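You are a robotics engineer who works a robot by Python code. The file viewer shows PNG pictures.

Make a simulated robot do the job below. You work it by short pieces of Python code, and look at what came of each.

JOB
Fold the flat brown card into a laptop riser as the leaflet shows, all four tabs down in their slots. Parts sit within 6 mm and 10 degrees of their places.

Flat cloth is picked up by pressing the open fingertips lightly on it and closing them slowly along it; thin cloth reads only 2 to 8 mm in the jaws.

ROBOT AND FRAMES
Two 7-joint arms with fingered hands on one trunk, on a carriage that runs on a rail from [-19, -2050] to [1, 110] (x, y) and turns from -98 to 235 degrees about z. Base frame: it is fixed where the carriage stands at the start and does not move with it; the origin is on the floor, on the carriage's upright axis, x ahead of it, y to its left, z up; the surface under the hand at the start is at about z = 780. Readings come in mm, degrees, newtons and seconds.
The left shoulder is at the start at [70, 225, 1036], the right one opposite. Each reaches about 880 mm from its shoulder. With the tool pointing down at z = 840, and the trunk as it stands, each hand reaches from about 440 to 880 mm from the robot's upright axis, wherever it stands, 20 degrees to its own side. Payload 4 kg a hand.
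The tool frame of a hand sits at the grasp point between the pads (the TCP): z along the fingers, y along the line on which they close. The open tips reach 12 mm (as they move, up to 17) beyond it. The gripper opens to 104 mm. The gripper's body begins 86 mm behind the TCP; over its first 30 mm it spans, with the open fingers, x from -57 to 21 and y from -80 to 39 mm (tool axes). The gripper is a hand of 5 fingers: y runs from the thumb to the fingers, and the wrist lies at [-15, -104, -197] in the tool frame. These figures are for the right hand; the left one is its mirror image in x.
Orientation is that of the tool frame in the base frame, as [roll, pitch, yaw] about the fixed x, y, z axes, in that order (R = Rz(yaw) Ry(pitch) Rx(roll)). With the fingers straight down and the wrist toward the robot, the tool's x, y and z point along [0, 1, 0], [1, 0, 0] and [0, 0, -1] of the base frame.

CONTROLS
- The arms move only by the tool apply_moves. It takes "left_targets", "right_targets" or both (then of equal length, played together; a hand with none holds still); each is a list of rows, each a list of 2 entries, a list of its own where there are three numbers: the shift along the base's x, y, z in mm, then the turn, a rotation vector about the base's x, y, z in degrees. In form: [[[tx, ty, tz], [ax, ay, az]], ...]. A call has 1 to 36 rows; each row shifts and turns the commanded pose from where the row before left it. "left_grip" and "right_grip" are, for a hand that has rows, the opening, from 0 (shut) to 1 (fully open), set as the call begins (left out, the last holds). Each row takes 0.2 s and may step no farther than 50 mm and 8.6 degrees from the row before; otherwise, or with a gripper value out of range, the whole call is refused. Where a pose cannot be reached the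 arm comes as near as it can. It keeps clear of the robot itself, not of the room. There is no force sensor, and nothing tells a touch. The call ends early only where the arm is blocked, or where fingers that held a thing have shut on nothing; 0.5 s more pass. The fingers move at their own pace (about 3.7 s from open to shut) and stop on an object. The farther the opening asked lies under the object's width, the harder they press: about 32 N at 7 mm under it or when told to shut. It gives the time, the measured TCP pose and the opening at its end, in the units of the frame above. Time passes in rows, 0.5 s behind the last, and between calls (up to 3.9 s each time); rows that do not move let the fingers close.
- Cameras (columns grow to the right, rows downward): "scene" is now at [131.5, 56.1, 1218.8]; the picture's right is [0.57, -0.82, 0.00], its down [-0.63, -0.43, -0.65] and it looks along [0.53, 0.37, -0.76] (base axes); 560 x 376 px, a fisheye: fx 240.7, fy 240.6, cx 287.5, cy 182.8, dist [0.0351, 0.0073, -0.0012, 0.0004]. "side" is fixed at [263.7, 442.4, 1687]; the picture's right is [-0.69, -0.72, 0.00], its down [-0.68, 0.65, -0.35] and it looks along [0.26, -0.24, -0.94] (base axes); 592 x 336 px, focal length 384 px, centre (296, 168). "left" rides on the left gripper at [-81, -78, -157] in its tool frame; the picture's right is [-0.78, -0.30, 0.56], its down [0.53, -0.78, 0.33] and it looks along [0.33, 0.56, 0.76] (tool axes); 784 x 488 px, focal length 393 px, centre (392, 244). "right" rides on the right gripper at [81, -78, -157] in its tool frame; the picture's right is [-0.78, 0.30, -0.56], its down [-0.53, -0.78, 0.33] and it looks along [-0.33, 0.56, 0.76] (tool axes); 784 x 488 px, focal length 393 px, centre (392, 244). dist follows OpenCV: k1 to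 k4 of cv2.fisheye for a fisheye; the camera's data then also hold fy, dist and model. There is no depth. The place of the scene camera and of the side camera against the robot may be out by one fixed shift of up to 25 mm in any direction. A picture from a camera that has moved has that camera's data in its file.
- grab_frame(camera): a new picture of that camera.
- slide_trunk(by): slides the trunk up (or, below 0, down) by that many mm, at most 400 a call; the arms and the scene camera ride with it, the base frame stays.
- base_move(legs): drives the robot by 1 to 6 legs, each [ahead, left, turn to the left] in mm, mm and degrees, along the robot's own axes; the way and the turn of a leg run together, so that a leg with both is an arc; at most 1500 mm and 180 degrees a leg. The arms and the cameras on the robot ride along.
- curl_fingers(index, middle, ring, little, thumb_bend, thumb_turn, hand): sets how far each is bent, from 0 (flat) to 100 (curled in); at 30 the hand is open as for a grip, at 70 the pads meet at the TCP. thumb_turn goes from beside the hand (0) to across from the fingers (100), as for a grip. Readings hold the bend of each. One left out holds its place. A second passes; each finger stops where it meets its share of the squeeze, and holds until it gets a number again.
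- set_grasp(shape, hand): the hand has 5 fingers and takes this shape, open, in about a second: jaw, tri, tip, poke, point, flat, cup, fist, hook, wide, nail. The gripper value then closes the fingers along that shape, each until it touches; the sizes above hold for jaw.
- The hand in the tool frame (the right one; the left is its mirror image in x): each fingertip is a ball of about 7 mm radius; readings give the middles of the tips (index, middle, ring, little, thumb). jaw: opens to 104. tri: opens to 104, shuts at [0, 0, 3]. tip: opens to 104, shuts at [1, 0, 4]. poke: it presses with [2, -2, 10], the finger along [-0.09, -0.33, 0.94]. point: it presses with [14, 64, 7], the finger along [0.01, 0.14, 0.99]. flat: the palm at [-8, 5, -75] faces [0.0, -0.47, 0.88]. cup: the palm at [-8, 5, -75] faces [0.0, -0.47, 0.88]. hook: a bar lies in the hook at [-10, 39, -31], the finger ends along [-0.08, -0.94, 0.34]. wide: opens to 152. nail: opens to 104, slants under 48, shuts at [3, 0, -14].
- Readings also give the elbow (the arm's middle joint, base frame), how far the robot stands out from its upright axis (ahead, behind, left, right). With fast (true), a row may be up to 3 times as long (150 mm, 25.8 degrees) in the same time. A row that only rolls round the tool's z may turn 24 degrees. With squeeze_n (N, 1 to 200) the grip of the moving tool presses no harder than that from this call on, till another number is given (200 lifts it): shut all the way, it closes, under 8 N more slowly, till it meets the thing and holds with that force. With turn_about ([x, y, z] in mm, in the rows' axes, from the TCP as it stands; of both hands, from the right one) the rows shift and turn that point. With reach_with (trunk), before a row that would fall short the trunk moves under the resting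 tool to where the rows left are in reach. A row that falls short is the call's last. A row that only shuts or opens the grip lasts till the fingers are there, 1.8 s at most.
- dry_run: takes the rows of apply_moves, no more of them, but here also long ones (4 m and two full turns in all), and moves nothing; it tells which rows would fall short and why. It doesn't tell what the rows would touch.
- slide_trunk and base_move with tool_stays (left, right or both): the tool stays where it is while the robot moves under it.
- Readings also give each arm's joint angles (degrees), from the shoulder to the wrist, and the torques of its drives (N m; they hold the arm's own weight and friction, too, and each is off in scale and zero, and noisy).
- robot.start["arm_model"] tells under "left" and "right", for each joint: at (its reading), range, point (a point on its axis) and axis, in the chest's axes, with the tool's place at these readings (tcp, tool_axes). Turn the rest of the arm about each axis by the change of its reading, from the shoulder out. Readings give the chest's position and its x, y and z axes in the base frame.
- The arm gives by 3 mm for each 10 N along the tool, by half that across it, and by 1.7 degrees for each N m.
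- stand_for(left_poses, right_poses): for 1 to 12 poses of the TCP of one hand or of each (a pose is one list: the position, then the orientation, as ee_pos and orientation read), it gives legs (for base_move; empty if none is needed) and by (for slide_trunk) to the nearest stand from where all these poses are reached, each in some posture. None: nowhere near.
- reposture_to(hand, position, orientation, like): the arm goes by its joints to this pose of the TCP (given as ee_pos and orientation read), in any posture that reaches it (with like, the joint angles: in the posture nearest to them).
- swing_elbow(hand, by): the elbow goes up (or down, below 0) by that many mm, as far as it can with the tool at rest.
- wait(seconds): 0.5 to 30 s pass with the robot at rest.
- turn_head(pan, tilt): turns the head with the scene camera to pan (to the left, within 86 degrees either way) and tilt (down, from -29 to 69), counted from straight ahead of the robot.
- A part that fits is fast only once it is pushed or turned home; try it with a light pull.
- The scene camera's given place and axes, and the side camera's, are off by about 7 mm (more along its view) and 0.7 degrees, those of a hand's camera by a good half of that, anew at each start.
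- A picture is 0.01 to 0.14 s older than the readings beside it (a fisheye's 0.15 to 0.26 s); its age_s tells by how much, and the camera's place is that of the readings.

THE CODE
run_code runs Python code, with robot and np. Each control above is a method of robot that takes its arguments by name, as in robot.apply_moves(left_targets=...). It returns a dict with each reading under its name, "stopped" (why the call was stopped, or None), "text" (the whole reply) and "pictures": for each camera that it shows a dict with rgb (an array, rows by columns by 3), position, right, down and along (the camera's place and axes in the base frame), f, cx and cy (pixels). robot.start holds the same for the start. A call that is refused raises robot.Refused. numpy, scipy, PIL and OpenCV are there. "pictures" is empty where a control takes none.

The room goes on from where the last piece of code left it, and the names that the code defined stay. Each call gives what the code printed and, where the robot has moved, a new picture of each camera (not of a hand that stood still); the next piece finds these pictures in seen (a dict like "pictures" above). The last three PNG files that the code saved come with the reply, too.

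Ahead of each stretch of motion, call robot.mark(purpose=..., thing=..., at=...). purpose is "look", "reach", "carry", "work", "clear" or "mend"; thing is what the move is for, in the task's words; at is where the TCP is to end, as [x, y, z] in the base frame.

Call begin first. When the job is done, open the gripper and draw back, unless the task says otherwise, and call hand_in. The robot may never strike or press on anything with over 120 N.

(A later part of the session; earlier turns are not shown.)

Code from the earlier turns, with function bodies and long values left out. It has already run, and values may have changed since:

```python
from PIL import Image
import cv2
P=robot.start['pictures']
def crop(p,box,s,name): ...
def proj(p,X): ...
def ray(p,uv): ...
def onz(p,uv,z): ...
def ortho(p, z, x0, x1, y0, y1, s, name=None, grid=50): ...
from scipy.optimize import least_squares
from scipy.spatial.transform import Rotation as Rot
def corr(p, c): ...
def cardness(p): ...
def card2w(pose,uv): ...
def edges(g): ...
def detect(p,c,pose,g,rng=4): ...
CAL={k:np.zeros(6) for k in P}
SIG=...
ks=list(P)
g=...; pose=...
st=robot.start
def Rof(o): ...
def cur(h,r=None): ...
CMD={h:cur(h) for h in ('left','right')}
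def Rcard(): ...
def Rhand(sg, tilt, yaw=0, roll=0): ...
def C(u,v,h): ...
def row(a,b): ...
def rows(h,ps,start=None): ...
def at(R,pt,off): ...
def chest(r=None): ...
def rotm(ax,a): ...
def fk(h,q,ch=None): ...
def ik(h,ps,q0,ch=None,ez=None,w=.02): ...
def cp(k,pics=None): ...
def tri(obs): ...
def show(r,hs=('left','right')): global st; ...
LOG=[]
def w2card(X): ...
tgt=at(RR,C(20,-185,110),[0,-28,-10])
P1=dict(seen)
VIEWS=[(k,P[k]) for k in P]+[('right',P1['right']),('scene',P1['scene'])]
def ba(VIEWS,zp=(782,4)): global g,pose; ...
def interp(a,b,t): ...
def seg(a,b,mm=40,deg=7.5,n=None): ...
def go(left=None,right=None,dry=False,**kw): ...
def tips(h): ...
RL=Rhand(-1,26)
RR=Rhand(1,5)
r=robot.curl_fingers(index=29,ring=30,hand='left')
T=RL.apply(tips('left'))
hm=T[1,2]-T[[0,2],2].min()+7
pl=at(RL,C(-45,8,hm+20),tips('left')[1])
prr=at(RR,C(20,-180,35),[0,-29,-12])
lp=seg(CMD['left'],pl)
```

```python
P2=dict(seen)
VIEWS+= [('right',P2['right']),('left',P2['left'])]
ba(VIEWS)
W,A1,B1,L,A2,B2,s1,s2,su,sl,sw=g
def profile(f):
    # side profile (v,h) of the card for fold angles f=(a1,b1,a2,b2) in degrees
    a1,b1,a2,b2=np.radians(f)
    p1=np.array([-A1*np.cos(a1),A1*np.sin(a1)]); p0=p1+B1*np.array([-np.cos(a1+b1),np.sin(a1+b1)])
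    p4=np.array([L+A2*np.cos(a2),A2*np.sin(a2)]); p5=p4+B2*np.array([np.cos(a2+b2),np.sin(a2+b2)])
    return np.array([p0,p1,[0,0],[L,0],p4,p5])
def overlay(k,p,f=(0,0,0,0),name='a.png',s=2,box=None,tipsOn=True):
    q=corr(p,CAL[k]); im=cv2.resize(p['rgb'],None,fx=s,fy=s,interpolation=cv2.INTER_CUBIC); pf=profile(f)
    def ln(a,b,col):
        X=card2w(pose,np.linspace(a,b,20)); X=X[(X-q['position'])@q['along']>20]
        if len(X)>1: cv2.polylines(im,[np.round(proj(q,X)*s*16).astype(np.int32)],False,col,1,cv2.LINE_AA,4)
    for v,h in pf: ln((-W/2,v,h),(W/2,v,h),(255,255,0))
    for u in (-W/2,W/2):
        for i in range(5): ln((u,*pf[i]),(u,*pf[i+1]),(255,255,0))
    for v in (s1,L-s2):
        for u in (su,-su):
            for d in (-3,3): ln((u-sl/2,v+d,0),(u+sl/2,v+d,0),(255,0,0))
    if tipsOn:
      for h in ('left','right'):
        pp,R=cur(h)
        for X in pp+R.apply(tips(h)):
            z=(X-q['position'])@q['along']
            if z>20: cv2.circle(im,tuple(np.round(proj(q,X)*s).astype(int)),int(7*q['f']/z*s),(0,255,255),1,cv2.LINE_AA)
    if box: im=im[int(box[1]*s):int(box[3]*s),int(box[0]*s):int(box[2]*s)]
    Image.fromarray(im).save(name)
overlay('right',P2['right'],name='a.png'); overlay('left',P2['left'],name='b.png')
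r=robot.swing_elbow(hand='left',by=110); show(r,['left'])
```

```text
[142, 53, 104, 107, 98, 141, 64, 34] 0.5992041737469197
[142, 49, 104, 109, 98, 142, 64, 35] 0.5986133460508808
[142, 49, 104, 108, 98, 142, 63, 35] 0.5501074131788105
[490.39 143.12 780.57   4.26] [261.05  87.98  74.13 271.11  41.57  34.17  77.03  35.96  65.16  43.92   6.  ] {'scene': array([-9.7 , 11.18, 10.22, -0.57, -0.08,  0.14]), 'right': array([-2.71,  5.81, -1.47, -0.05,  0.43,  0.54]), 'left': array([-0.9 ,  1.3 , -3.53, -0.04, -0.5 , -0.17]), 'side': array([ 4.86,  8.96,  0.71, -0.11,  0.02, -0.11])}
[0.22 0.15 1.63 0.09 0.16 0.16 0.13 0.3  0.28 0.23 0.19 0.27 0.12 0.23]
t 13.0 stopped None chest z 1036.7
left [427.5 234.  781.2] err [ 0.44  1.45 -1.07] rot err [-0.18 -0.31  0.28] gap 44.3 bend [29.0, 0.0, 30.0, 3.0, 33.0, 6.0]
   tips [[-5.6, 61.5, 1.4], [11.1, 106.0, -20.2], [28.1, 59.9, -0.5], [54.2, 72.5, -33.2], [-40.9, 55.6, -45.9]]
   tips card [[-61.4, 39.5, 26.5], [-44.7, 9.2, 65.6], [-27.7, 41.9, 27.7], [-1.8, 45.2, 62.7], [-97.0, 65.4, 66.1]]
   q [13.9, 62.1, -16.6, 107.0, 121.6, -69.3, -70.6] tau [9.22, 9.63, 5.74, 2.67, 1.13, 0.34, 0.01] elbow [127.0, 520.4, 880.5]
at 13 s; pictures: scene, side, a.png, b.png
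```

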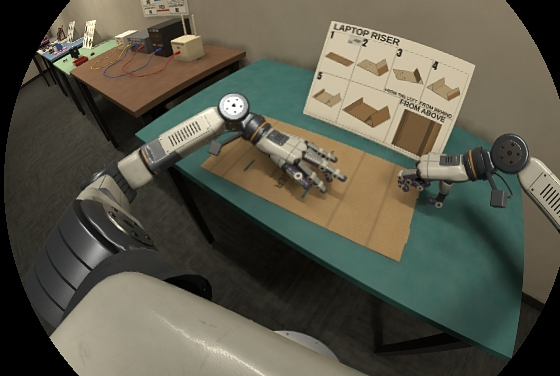

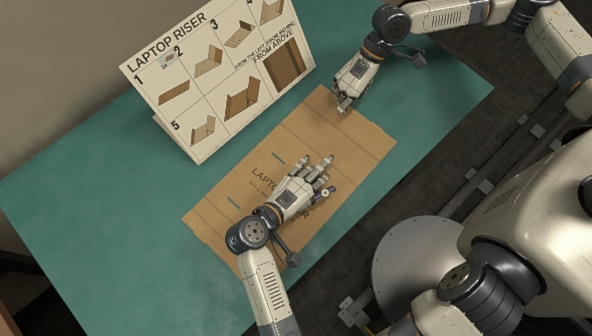

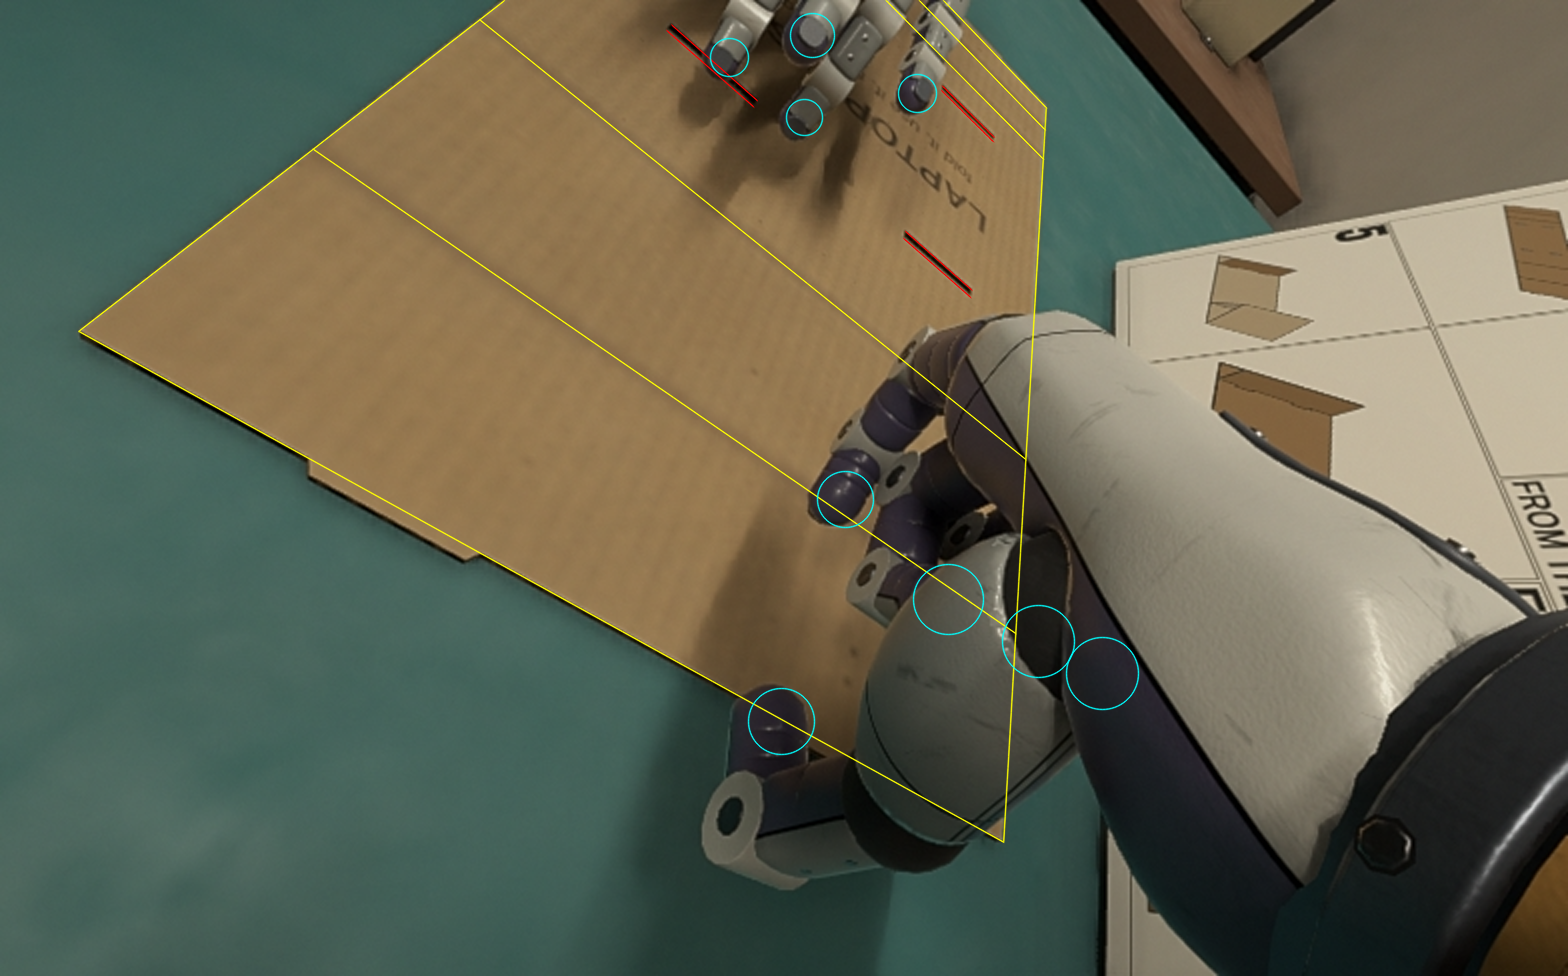

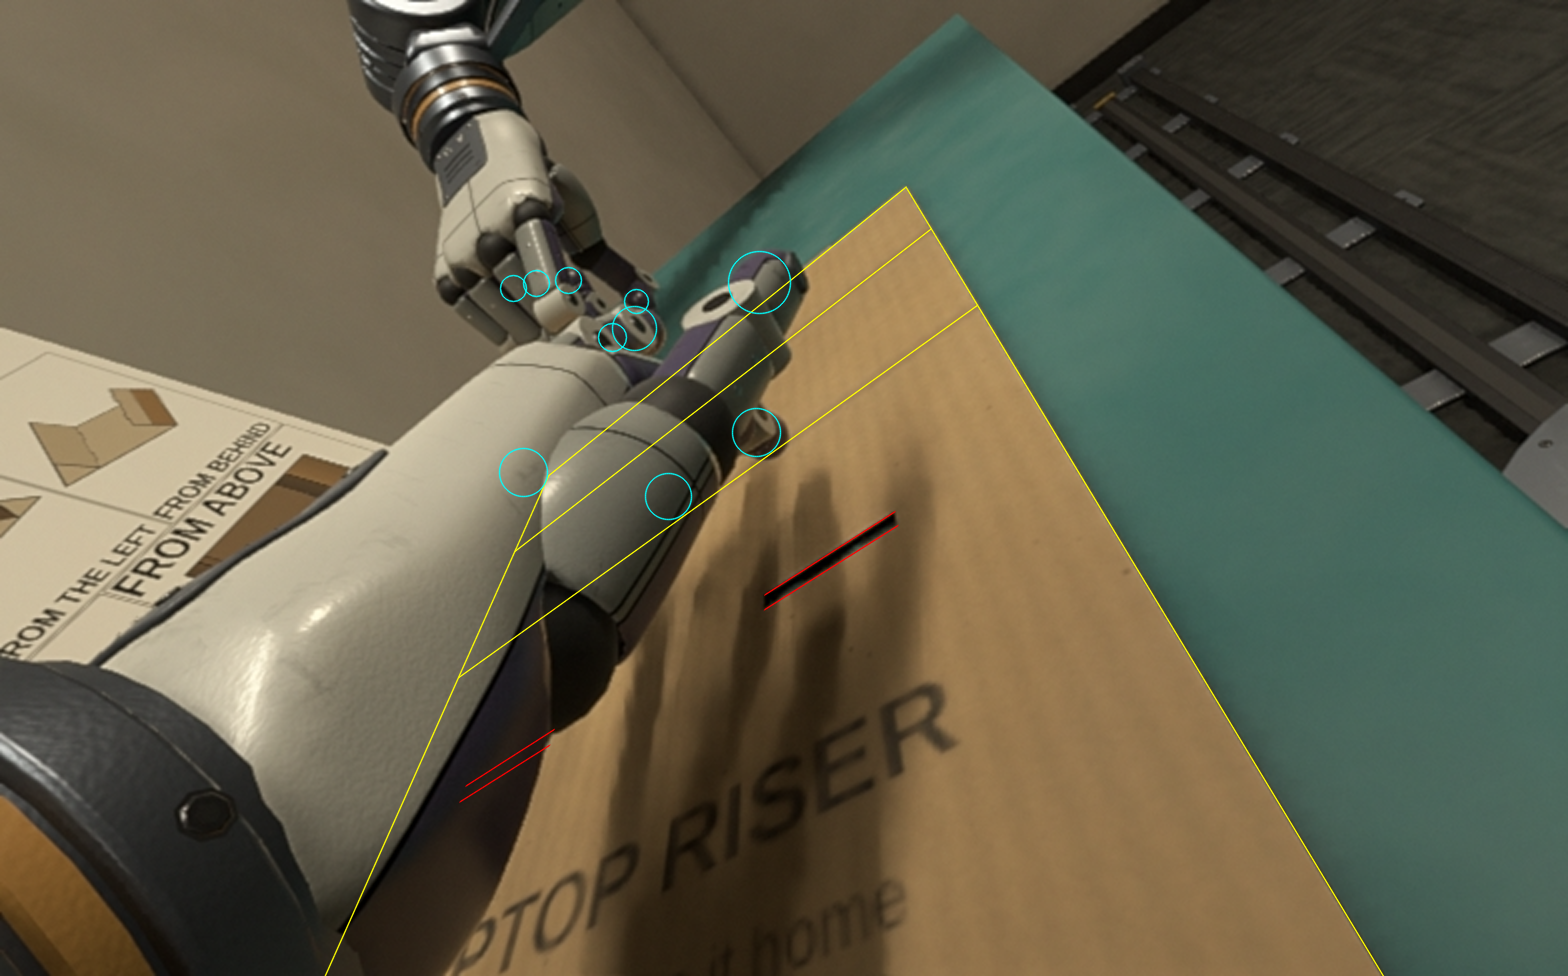

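```python
def force(h,r0,r1=None,tip=4):
    r1=r1 or st
    p,R,pts,axs=fk(h,r1[h+'_joint angles'],chest(r1)); X=p+R@np.array(r1[h+'_fingertips'][tip])
    J=np.cross(axs,(X-pts)/1000); d=np.array(r1[h+'_joint torques'])-np.array(r0[h+'_joint torques'])
    w=1/np.array([.6,.6,.4,.4,.12,.12,.08])
    return Rcard().inv().apply(np.linalg.lstsq(J*w[:,None],-d*w,rcond=None)[0])
def sh(h,d,ps=None):
    ps=ps or CMD[h]; return (ps[0]+Rcard().apply(d),ps[1])
robot.mark(purpose='reach',thing="card's base (left) and tall end's edge (right)",at=list(sh('right',[0,4,-33])[0]))
r0=go(seg(CMD['left'],sh('left',[0,-1,-15]),n=3),seg(CMD['right'],sh('right',[0,4,-28]),n=3))
r1=go([sh('left',[0,0,-3])],[sh('right',[0,0,-3])])
print(force('left',r0,tip=0),force('right',r0))
```

```text
t 14.1 stopped None chest z 1036.7
left [426.4 233.2 766.9] err [-0.73  1.65 -0.37] rot err [-0.18 -0.31  0.28] gap 44.3 bend [29.0, 0.0, 30.0, 3.0, 33.0, 6.0]
   tips [[-5.6, 61.5, 1.4], [11.1, 106.0, -20.2], [28.1, 59.9, -0.5], [54.2, 72.5, -33.2], [-40.9, 55.6, -45.9]]
   tips card [[-62.5, 38.8, 12.2], [-45.9, 8.5, 51.3], [-28.8, 41.2, 13.4], [-2.9, 44.5, 48.4], [-98.2, 64.7, 51.8]]
   q [13.0, 61.9, -17.7, 106.5, 121.4, -68.2, -72.4] tau [9.71, 9.34, 5.3, 3.26, 0.99, 0.37, 0.09] elbow [129.1, 524.0, 882.3]
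right [520.7  -0.4 777.8] err [-0.37  1.11 -1.76] rot err [ 0.21 -0.08  0.18] gap 44.4 bend [62.0, 93.0, 95.0, 96.0, 40.0, 100.0]
   tips [[0.8, 28.7, -13.7], [-9.5, -3.5, -46.7], [-25.1, -7.0, -56.2], [-37.3, -8.7, -61.8], [0.8, -30.0, -14.8]]
   tips card [[18.6, -118.0, 13.5], [29.0, -153.1, 43.4], [44.6, -157.3, 52.6], [56.8, -159.5, 58.0], [18.9, -176.6, 9.2]]
   q [78.9, 31.6, -86.6, 91.1, 108.7, -54.5, -44.7] tau [25.3, -0.69, 6.59, 2.63, 0.41, 0.84, -0.15] elbow [364.8, -385.4, 979.9]
t 14.8 stopped None chest z 1036.8
left [426.5 231.9 764.3] err [-0.63  0.35  0.03] rot err [-0.18 -0.31  0.28] gap 44.3 bend [29.0, 0.0, 30.0, 3.0, 33.0, 6.0]
   tips [[-5.6, 61.5, 1.4], [11.1, 106.0, -20.2], [28.1, 59.9, -0.5], [54.2, 72.5, -33.2], [-40.9, 55.6, -45.9]]
   tips card [[-62.5, 37.5, 9.6], [-45.9, 7.2, 48.7], [-28.8, 39.9, 10.8], [-2.9, 43.2, 45.8], [-98.2, 63.4, 49.2]]
   q [12.8, 61.6, -17.8, 106.3, 121.2, -68.1, -72.7] tau [9.42, 9.72, 5.46, 3.1, 1.09, 0.35, 0.1] elbow [124.1, 522.8, 881.6]
right [521.5  -1.5 776.1] err [ 0.43  0.01 -0.46] rot err [ 0.21 -0.08  0.18] gap 44.4 bend [62.0, 93.0, 95.0, 96.0, 40.0, 100.0]
   tips [[0.8, 28.7, -13.7], [-9.5, -3.5, -46.7], [-25.1, -7.0, -56.2], [-37.3, -8.7, -61.8], [0.8, -30.0, -14.8]]
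   tips card [[19.3, -119.2, 11.8], [29.7, -154.2, 41.7], [45.3, -158.5, 50.9], [57.5, -160.6, 56.3], [19.6, -177.7, 7.5]]
   q [78.7, 31.8, -86.7, 91.1, 108.6, -54.4, -44.9] tau [24.63, -1.63, 6.44, 1.84, 0.43, 0.61, -0.17] elbow [362.6, -387.6, 981.8]
[ 0.15 -0.72 -0.54] [0.33 0.24 0.86]
at 15 s; pictures: scene, right, left, side
```

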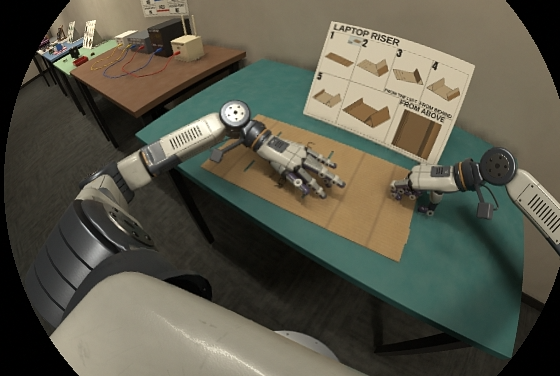

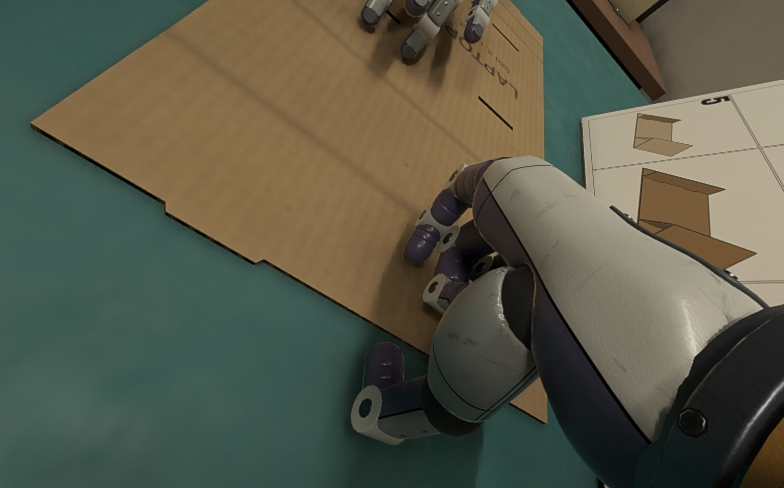

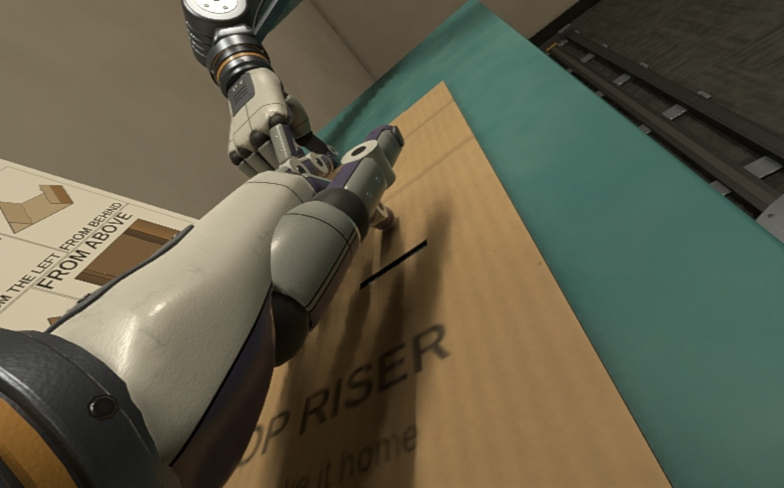

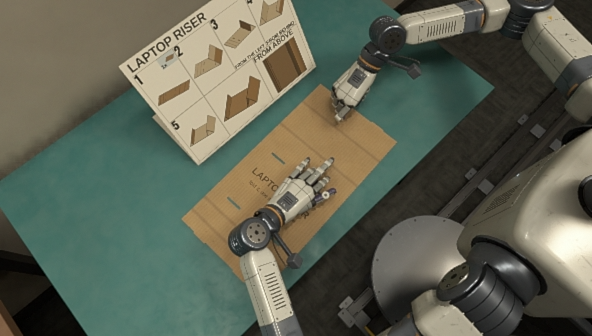

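```python
P3=dict(seen)
r2=go([sh('left',[0,0,-2.5]),sh('left',[0,0,-5])],[sh('right',[0,0,-1.2]),sh('right',[0,0,-2.5])])
print(force('left',r0,tip=0),force('right',r0))
```

```text
t 15.7 stopped None chest z 1037.0
left [425.9 232.2 763.7] err [-1.23  0.65  4.43] rot err [-0.68 -0.25  0.28] gap 44.4 bend [29.0, 0.0, 30.0, 3.0, 33.0, 6.0]
   tips [[-6.1, 61.3, 2.3], [11.1, 106.0, -20.2], [26.8, 58.5, -0.6], [54.2, 72.5, -33.2], [-40.9, 55.6, -45.9]]
   tips card [[-63.6, 37.8, 8.6], [-46.3, 8.1, 48.8], [-30.7, 41.8, 10.0], [-3.4, 44.1, 45.5], [-98.7, 64.3, 49.0]]
   q [12.3, 61.4, -17.6, 106.0, 121.4, -68.0, -73.3] tau [7.39, 9.99, 4.19, 2.16, 0.04, -0.09, -0.05] elbow [123.4, 523.0, 879.0]
right [521.5  -1.7 776. ] err [ 0.43 -0.19  1.94] rot err [ 0.11 -0.09 -0.02] gap 44.4 bend [62.0, 93.0, 95.0, 96.0, 41.0, 100.0]
   tips [[0.8, 28.7, -13.7], [-9.5, -3.5, -46.7], [-25.1, -7.0, -56.2], [-37.3, -8.7, -61.8], [1.1, -30.2, -15.3]]
   tips card [[19.4, -119.4, 11.6], [29.7, -154.4, 41.6], [45.3, -158.7, 50.8], [57.5, -160.9, 56.3], [19.2, -178.2, 8.0]]
   q [78.7, 31.6, -86.7, 90.8, 108.5, -54.5, -44.9] tau [23.74, -2.58, 5.16, 1.75, 0.3, 0.53, -0.13] elbow [361.9, -389.0, 977.6]
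[ 0.65 -1.71  3.99] [ 0.44 -0.72  3.87]
at 16 s; pictures: scene, side
```

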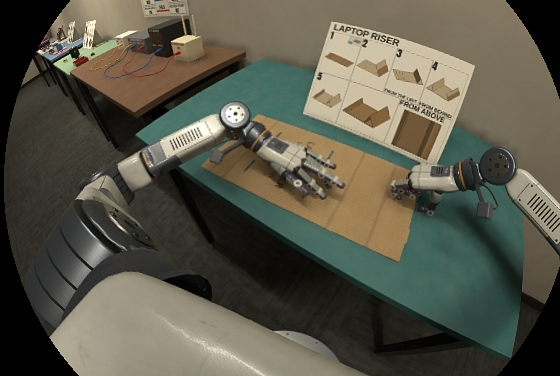

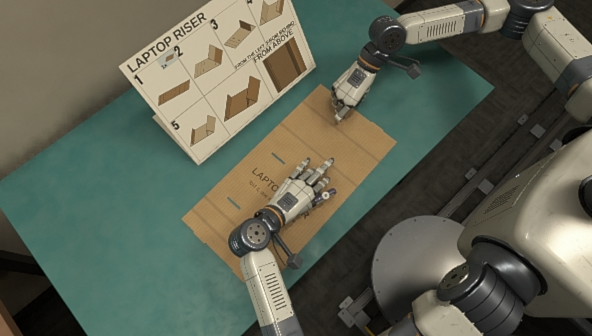

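```python
VIEWS+= [('right',P3['right']),('left',P3['left'])]
ba(VIEWS,(782,.3)); W,A1,B1,L,A2,B2,s1,s2,su,sl,sw=g
robot.mark(purpose='work',thing="card's tall end: thumbnail under its edge",at=list(sh('right',[0,14,0])[0]))
r3=go(seg(CMD['left'],sh('left',[0,0,-5]),n=2),seg(CMD['right'],sh('right',[0,14,.3]),n=6))
print(force('left',r0,tip=0),force('right',r0))
def pic(k): 
    d=robot.grab_frame(camera=k); return d['pictures'][k]
p=pic('right'); overlay('right',p,name='a.png',s=6,box=(320,290,480,450))
```

```text
[142, 53, 104, 108, 98, 140, 64, 35, 52, 34] 1.0567821381923574
[142, 52, 102, 109, 98, 142, 63, 35, 48, 34] 0.8603866064892056
[142, 53, 102, 108, 98, 142, 64, 35, 45, 34] 0.8080115129026757
[490.17 143.01 782.04   4.24] [261.45  87.92  74.3  271.34  41.7   34.25  76.98  36.06  65.22  43.94   6.  ] {'scene': array([-10.1 ,  10.68,   8.46,  -0.54,  -0.06,   0.15]), 'right': array([-2.53,  4.41, -3.65, -0.15,  0.55,  0.45]), 'left': array([-2.13, -0.27, -5.58, -0.14, -0.48, -0.06]), 'side': array([ 6.04,  8.34, -1.88, -0.13, -0.04, -0.08])}
[0.12 0.14 0.3  0.06 0.13 0.16 0.13 0.27 0.28 0.23 0.16 0.26 0.12 0.23]
t 17.5 stopped None chest z 1037.0
left [425.5 230.2 761.7] err [-1.63 -1.35  7.43] rot err [-1.55 -0.72  0.27] gap 44.3 bend [28.0, 0.0, 31.0, 3.0, 33.0, 6.0]
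   tips [[-6.1, 61.3, 2.3], [11.1, 106.0, -20.2], [27.8, 58.3, 0.8], [54.2, 72.5, -33.2], [-40.9, 55.6, -45.9]]
   tips card [[-64.1, 36.3, 6.0], [-47.1, 7.2, 46.8], [-30.2, 39.9, 6.3], [-4.2, 43.2, 43.2], [-99.5, 63.5, 45.7]]
   q [11.6, 60.9, -17.2, 105.5, 122.1, -67.9, -74.5] tau [5.36, 10.02, 1.47, 1.29, -1.43, -0.34, -0.03] elbow [121.2, 518.6, 874.5]
right [521.    8.4 776.5] err [ 0.96 -4.05  2.14] rot err [ 0.02 -0.2  -0.02] gap 44.1 bend [62.0, 93.0, 95.0, 96.0, 39.0, 100.0]
   tips [[0.8, 28.7, -13.7], [-9.5, -3.5, -46.7], [-25.1, -7.0, -56.2], [-37.3, -8.7, -61.8], [0.5, -31.6, -13.7]]
   tips card [[19.9, -109.1, 10.6], [30.1, -144.1, 40.7], [45.7, -148.4, 49.9], [57.9, -150.5, 55.4], [20.3, -169.2, 5.4]]
   q [78.8, 29.9, -86.8, 90.2, 107.6, -54.2, -43.6] tau [23.06, -4.29, 5.87, 3.2, 0.65, 1.21, -0.1] elbow [370.0, -375.4, 980.2]
[ 0.35  0.35 11.23] [ 0.18 -5.39  4.25]
at 17 s; pictures: scene, right, side, a.png
```

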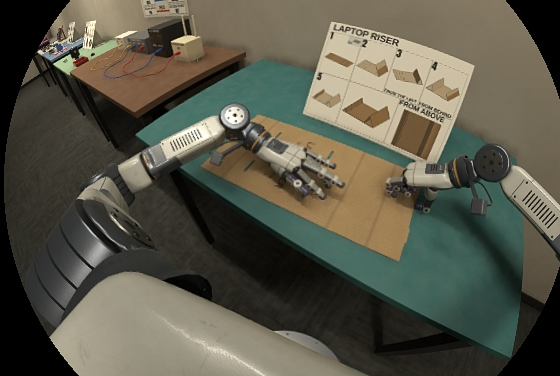

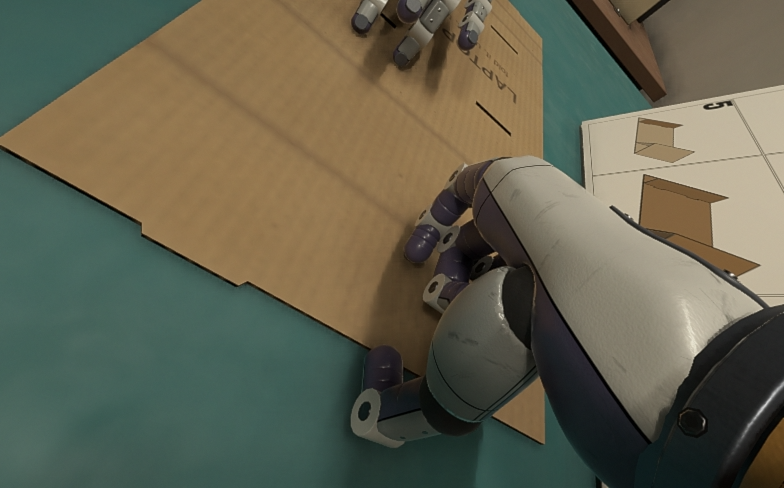

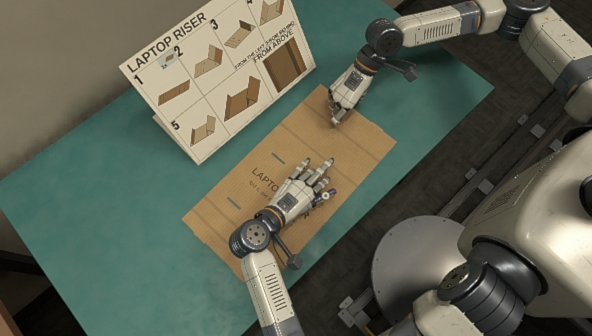

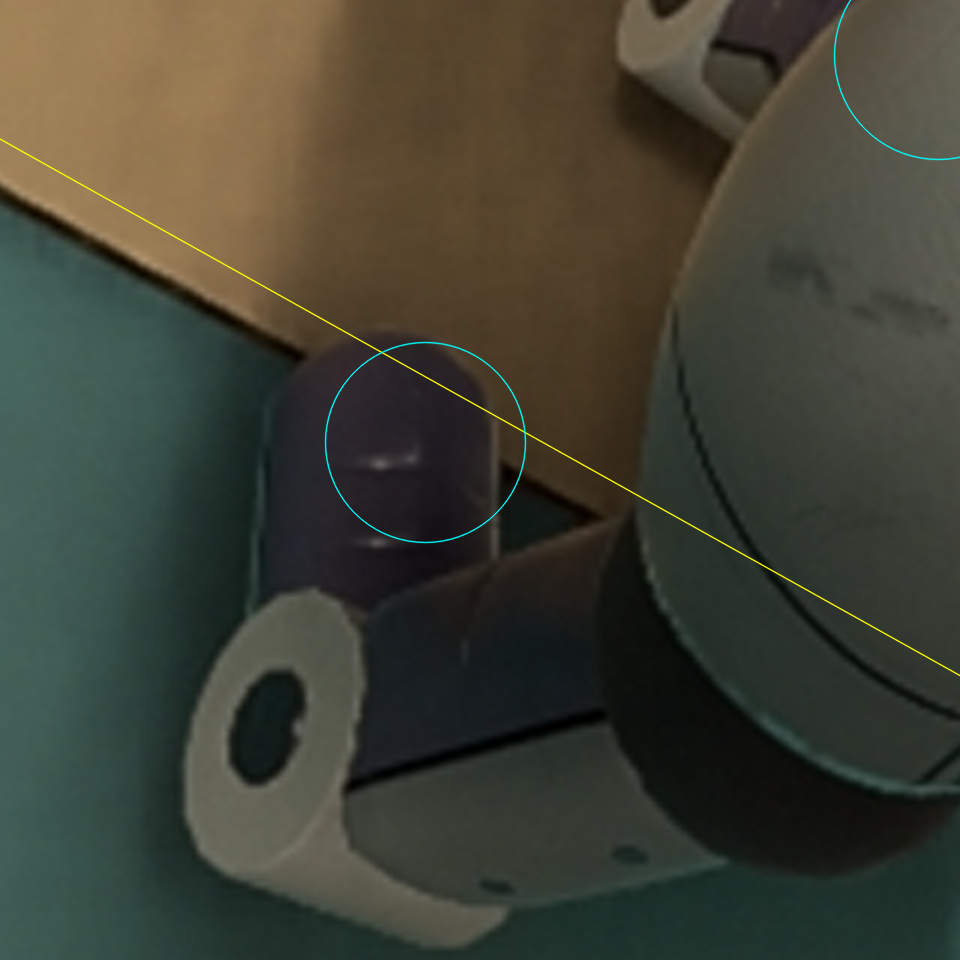

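```python
overlay('right',p,name='a.png',s=2)
pL=pic('left'); overlay('left',pL,name='b.png',s=3,box=(250,40,700,400))
crop(seen['scene'],(360,150,460,270),8,'c.png')
```

```text
at 17 s; pictures: a.png, b.png, c.png
```

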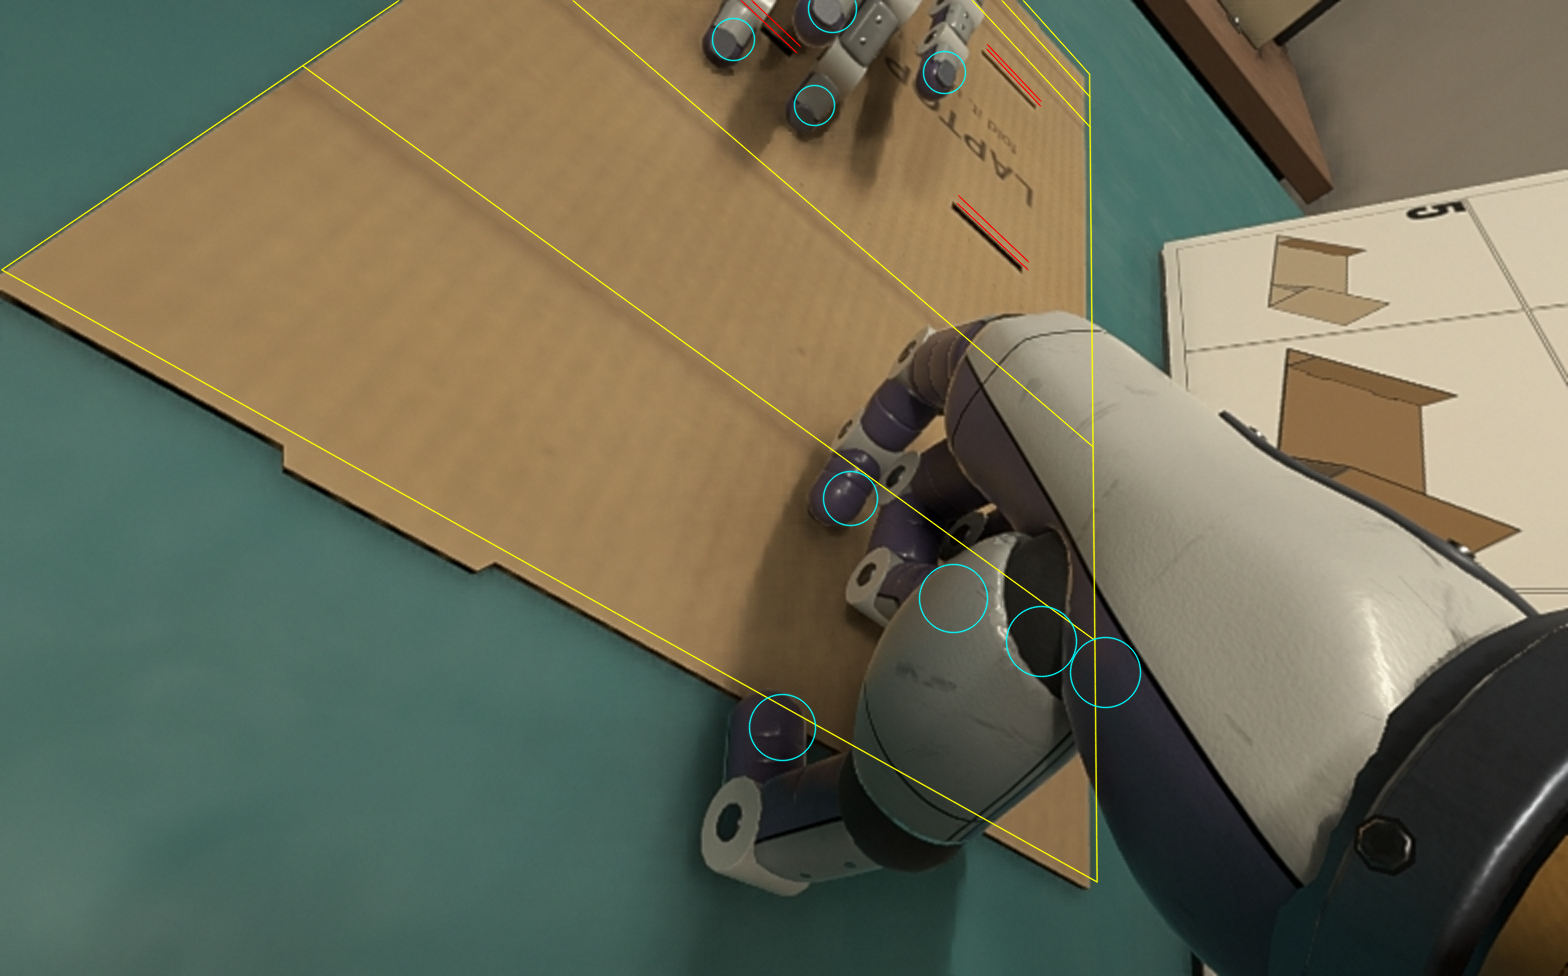

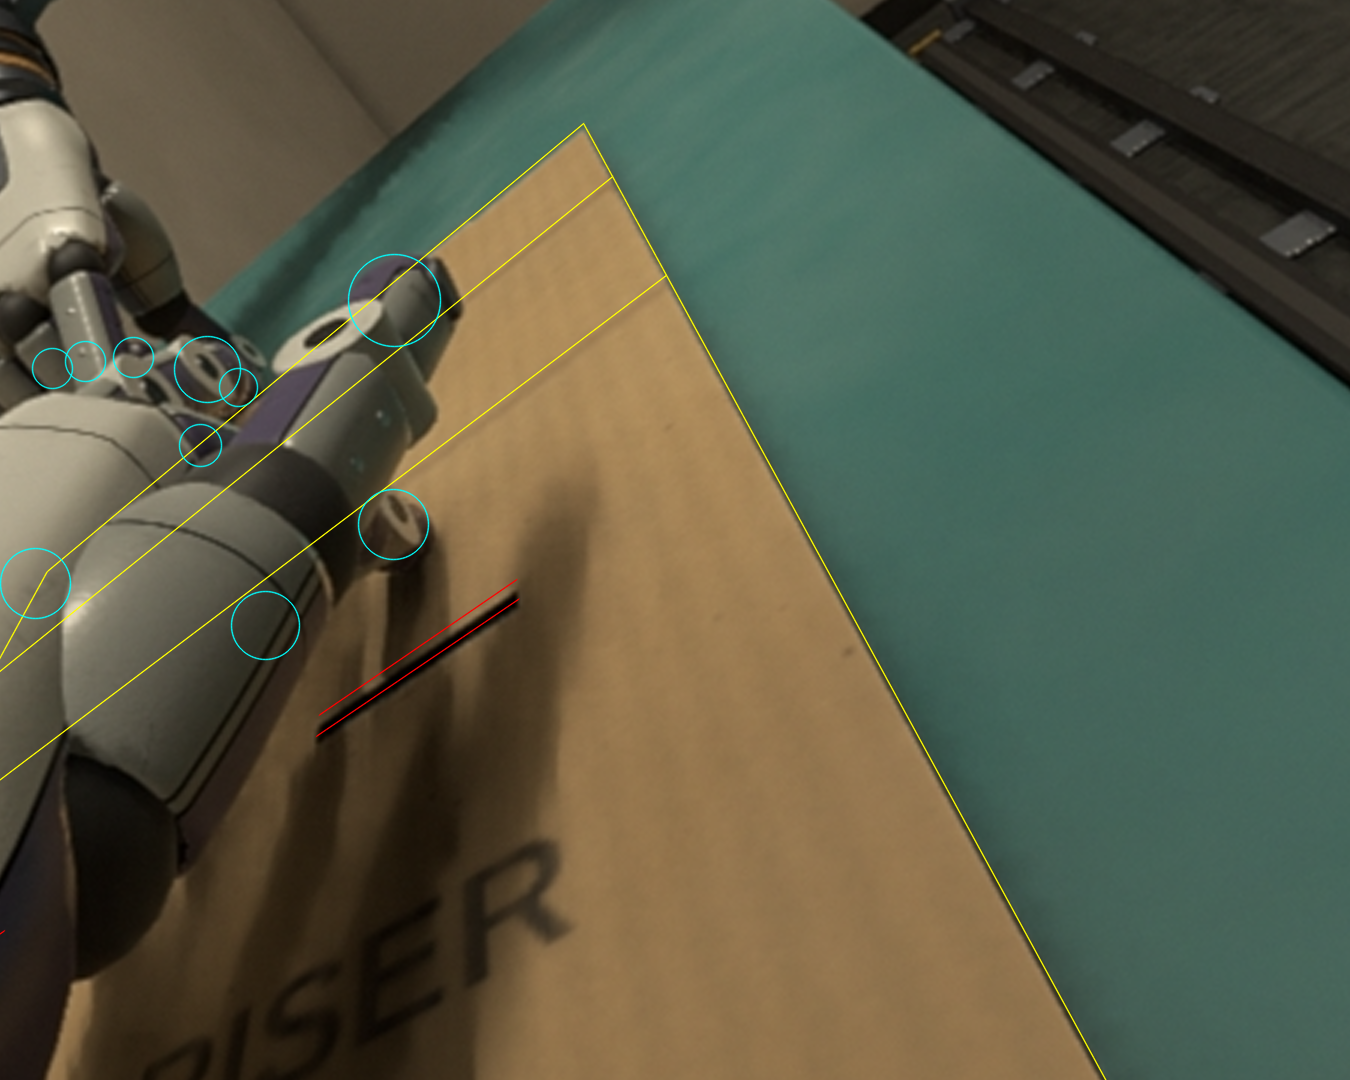

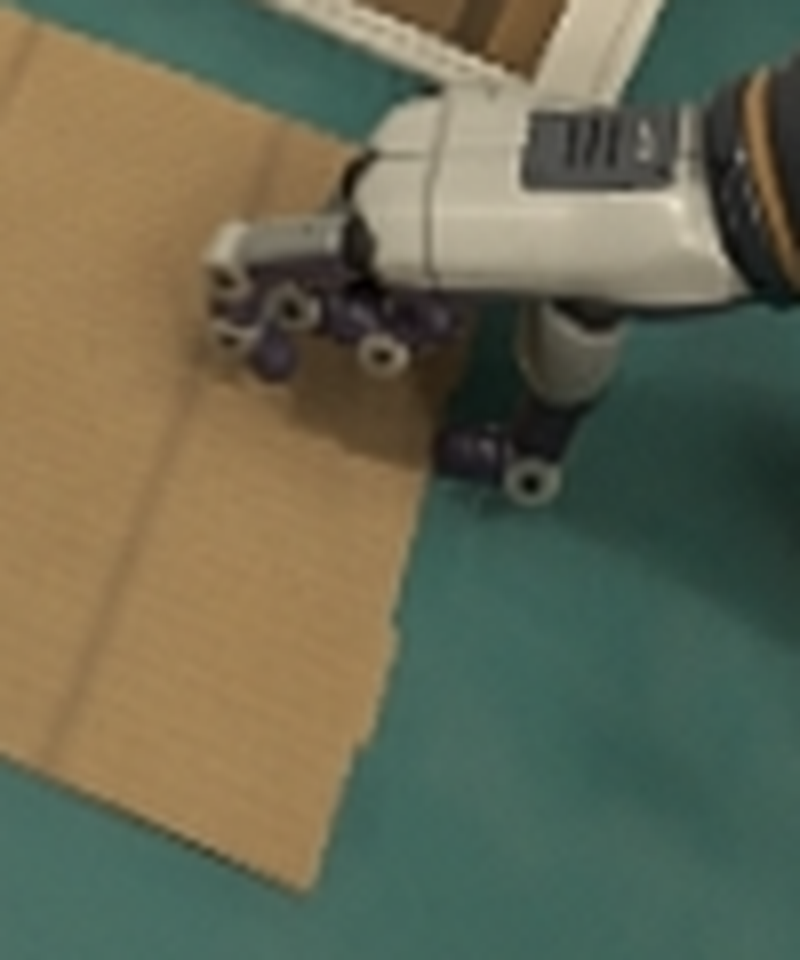

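```python
VIEWS=VIEWS[:8]; ba(VIEWS,(782,.5)); W,A1,B1,L,A2,B2,s1,s2,su,sl,sw=g
q=corr(p,CAL['right']); pp,R=cur('right'); X=pp+R.apply(tips('right')[4])
Xb=q['position']+ray(q,(383.3,364.2))*np.linalg.norm(X-q['position']); print(w2card(X),w2card(Xb))
for dz in (6,7,8):
    print(dz,w2card(onz(q,(370.8,349.2),Xb[2]-dz))-w2card(Xb), 'tab length',np.linalg.norm(onz(q,(141.5,222),Xb[2]-dz)-onz(q,(544,443),Xb[2]-dz)), W/2+su+19)
```

```text
[142, 53, 104, 107, 98, 140, 65, 35] 0.6166165867475071
[142, 49, 104, 108, 98, 142, 63, 35] 0.5571138805042414
[142, 49, 104, 108, 98, 142, 63, 35] 0.5551924395331065
[490.54 143.15 781.87   4.2 ] [261.11  88.    74.14 271.18  41.58  34.16  77.06  35.98  65.17  43.92   6.  ] {'scene': array([-10.05,  10.12,   9.31,  -0.57,  -0.04,   0.19]), 'right': array([-2.05,  5.16, -2.42, -0.08,  0.46,  0.59]), 'left': array([-2.  ,  0.8 , -4.3 , -0.  , -0.48, -0.12]), 'side': array([ 4.32,  8.69, -0.44, -0.1 ,  0.04, -0.06])}
[0.14 0.15 0.49 0.07 0.15 0.16 0.13 0.29 0.28 0.23 0.19 0.27 0.12 0.24]
[  20.02 -169.3     5.52] [  17.81 -170.37    3.71]
6 [-4.41  6.04 -6.  ] tab length 214.83531993163209 214.7221198298105
7 [-3.89  6.52 -7.  ] tab length 216.34394236812028 214.7221198298105
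8 [-3.36  7.   -8.  ] tab length 217.8525648046084 214.7221198298105
at 17 s; pictures: none, as the robot has not moved
```

```python
TH=np.array([0.8,-30.,-14.8])
t0=w2card(CMD['right'][0]+CMD['right'][1].apply(TH)); print(t0)
robot.mark(purpose='work',thing="card's tall end: lift its edge",at=list(sh('right',[0,2,25])[0]))
ps=[at(Rhand(1,tl),C(t0[0],t0[1]+dv,t0[2]+dh),TH) for dv,dh,tl in [(1,1,5),(1,4,5),(1,9,6),(1,16,8),(1.5,25,10)]]
r=go(None,ps); print(force('left',r0,tip=0),force('right',r0))
crop(pic('scene'),(340,130,460,280),7,'c.png')
```

```text
[  19.1  -163.69    4.61]
t 19.0 stopped None chest z 1035.8
right [519.9  11.3 803.3] err [-0.02 -3.58  1.18] rot err [-0.19 -0.11 -0.1 ] gap 44.2 bend [62.0, 93.0, 95.0, 96.0, 41.0, 100.0]
   tips [[0.8, 28.7, -13.7], [-9.5, -3.5, -46.7], [-25.1, -7.0, -56.2], [-37.3, -8.7, -61.8], [0.9, -29.2, -15.3]]
   tips card [[18.8, -107.7, 39.8], [29.0, -145.1, 66.9], [44.6, -150.2, 75.7], [56.8, -152.8, 80.9], [18.6, -165.0, 31.5]]
   q [78.9, 31.8, -84.1, 91.3, 111.9, -53.6, -45.6] tau [24.74, -5.64, 7.23, 3.61, 1.1, 1.29, -0.01] elbow [365.8, -387.2, 982.5]
[-1.29  1.42 10.46] [ 1.19 -6.35  0.46]
at 19 s; pictures: scene, right, side, c.png
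```

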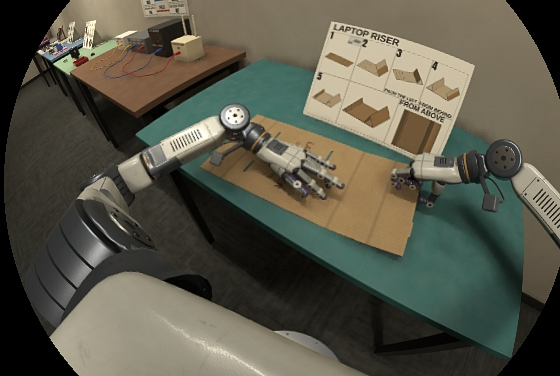

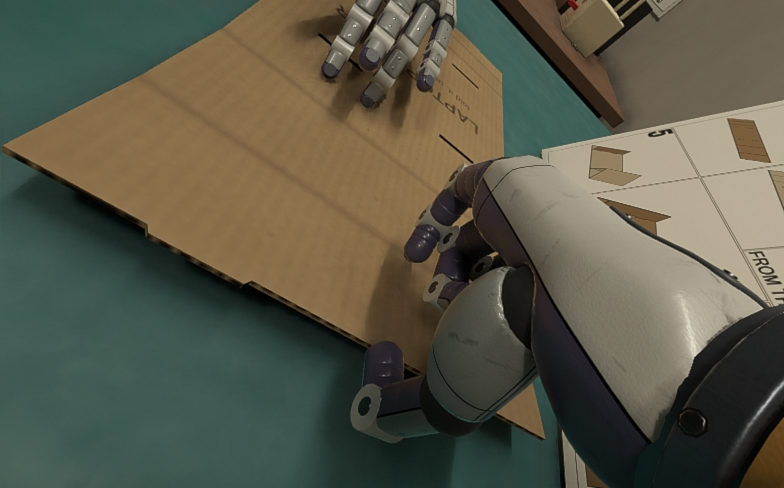

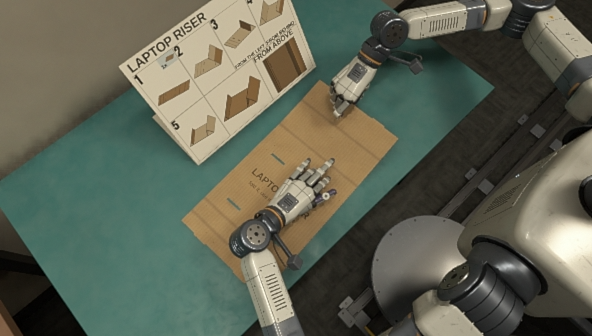

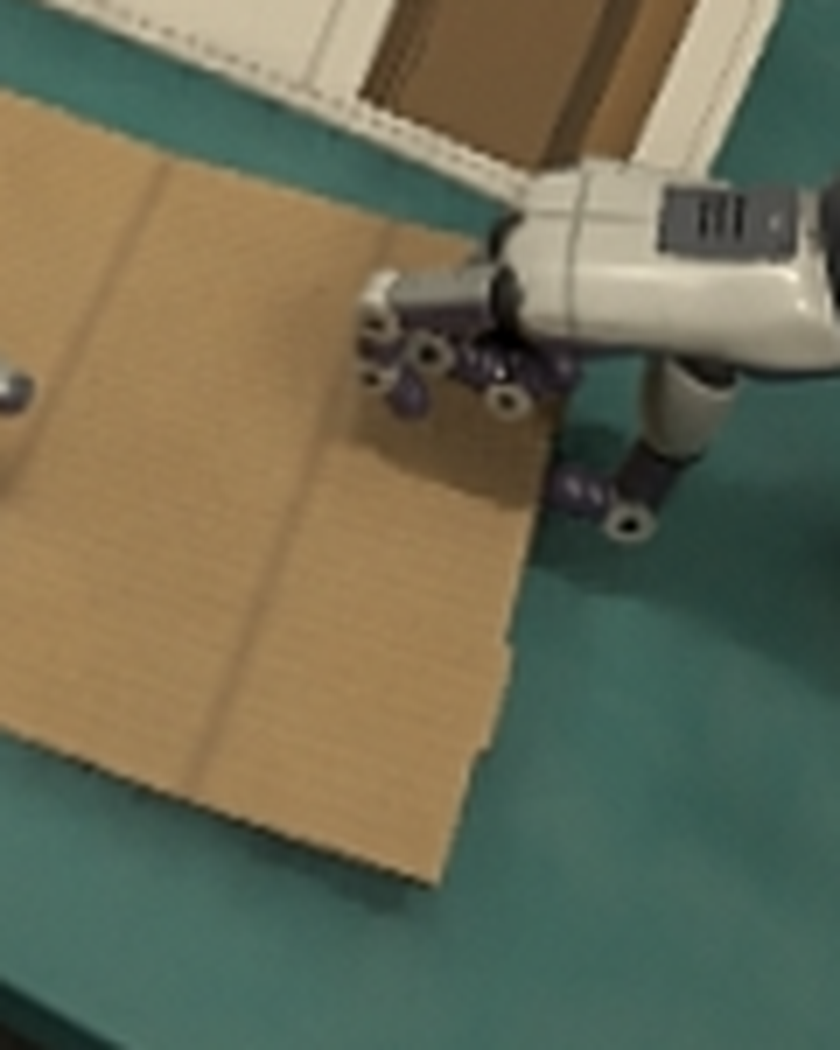

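```python
def arc(ch,R,tl,u=19): return at(Rhand(1,tl),C(u,-R*np.cos(np.radians(ch)),R*np.sin(np.radians(ch))),TH)
chs=np.arange(15,56,5)
ps=[arc(c,np.interp(c,[10,30,45,60],[165,165.5,164.5,162]),10) for c in chs]
robot.mark(purpose='work',thing="card's tall wall: fold it up",at=list(ps[-1][0]))
r=go(None,ps); print(force('left',r0,tip=0),force('right',r0))
crop(pic('scene'),(280,90,460,280),5,'c.png')
```

```text
t 22.2 stopped None chest z 1034.8
right [512.8  84.3 905.7] err [-1.98  0.81 -0.19] rot err [-0.11  0.19 -0.  ] gap 44.1 bend [62.0, 93.0, 95.0, 96.0, 41.0, 100.0]
   tips [[0.8, 28.7, -13.7], [-9.5, -3.5, -46.7], [-25.1, -7.0, -56.2], [-37.3, -8.7, -61.8], [2.0, -30.0, -14.3]]
   tips card [[17.2, -34.4, 142.3], [27.5, -71.8, 169.2], [43.2, -76.9, 177.9], [55.4, -79.5, 183.1], [15.9, -92.3, 132.8]]
   q [89.8, 21.9, -81.7, 88.1, 113.6, -57.3, -33.5] tau [26.73, -2.48, 6.76, 1.07, 0.48, 0.82, -0.15] elbow [395.7, -333.6, 1036.4]
[-2.07 -0.25  9.89] [-0.44  0.03 -1.02]
at 22 s; pictures: scene, right, side, c.png
```

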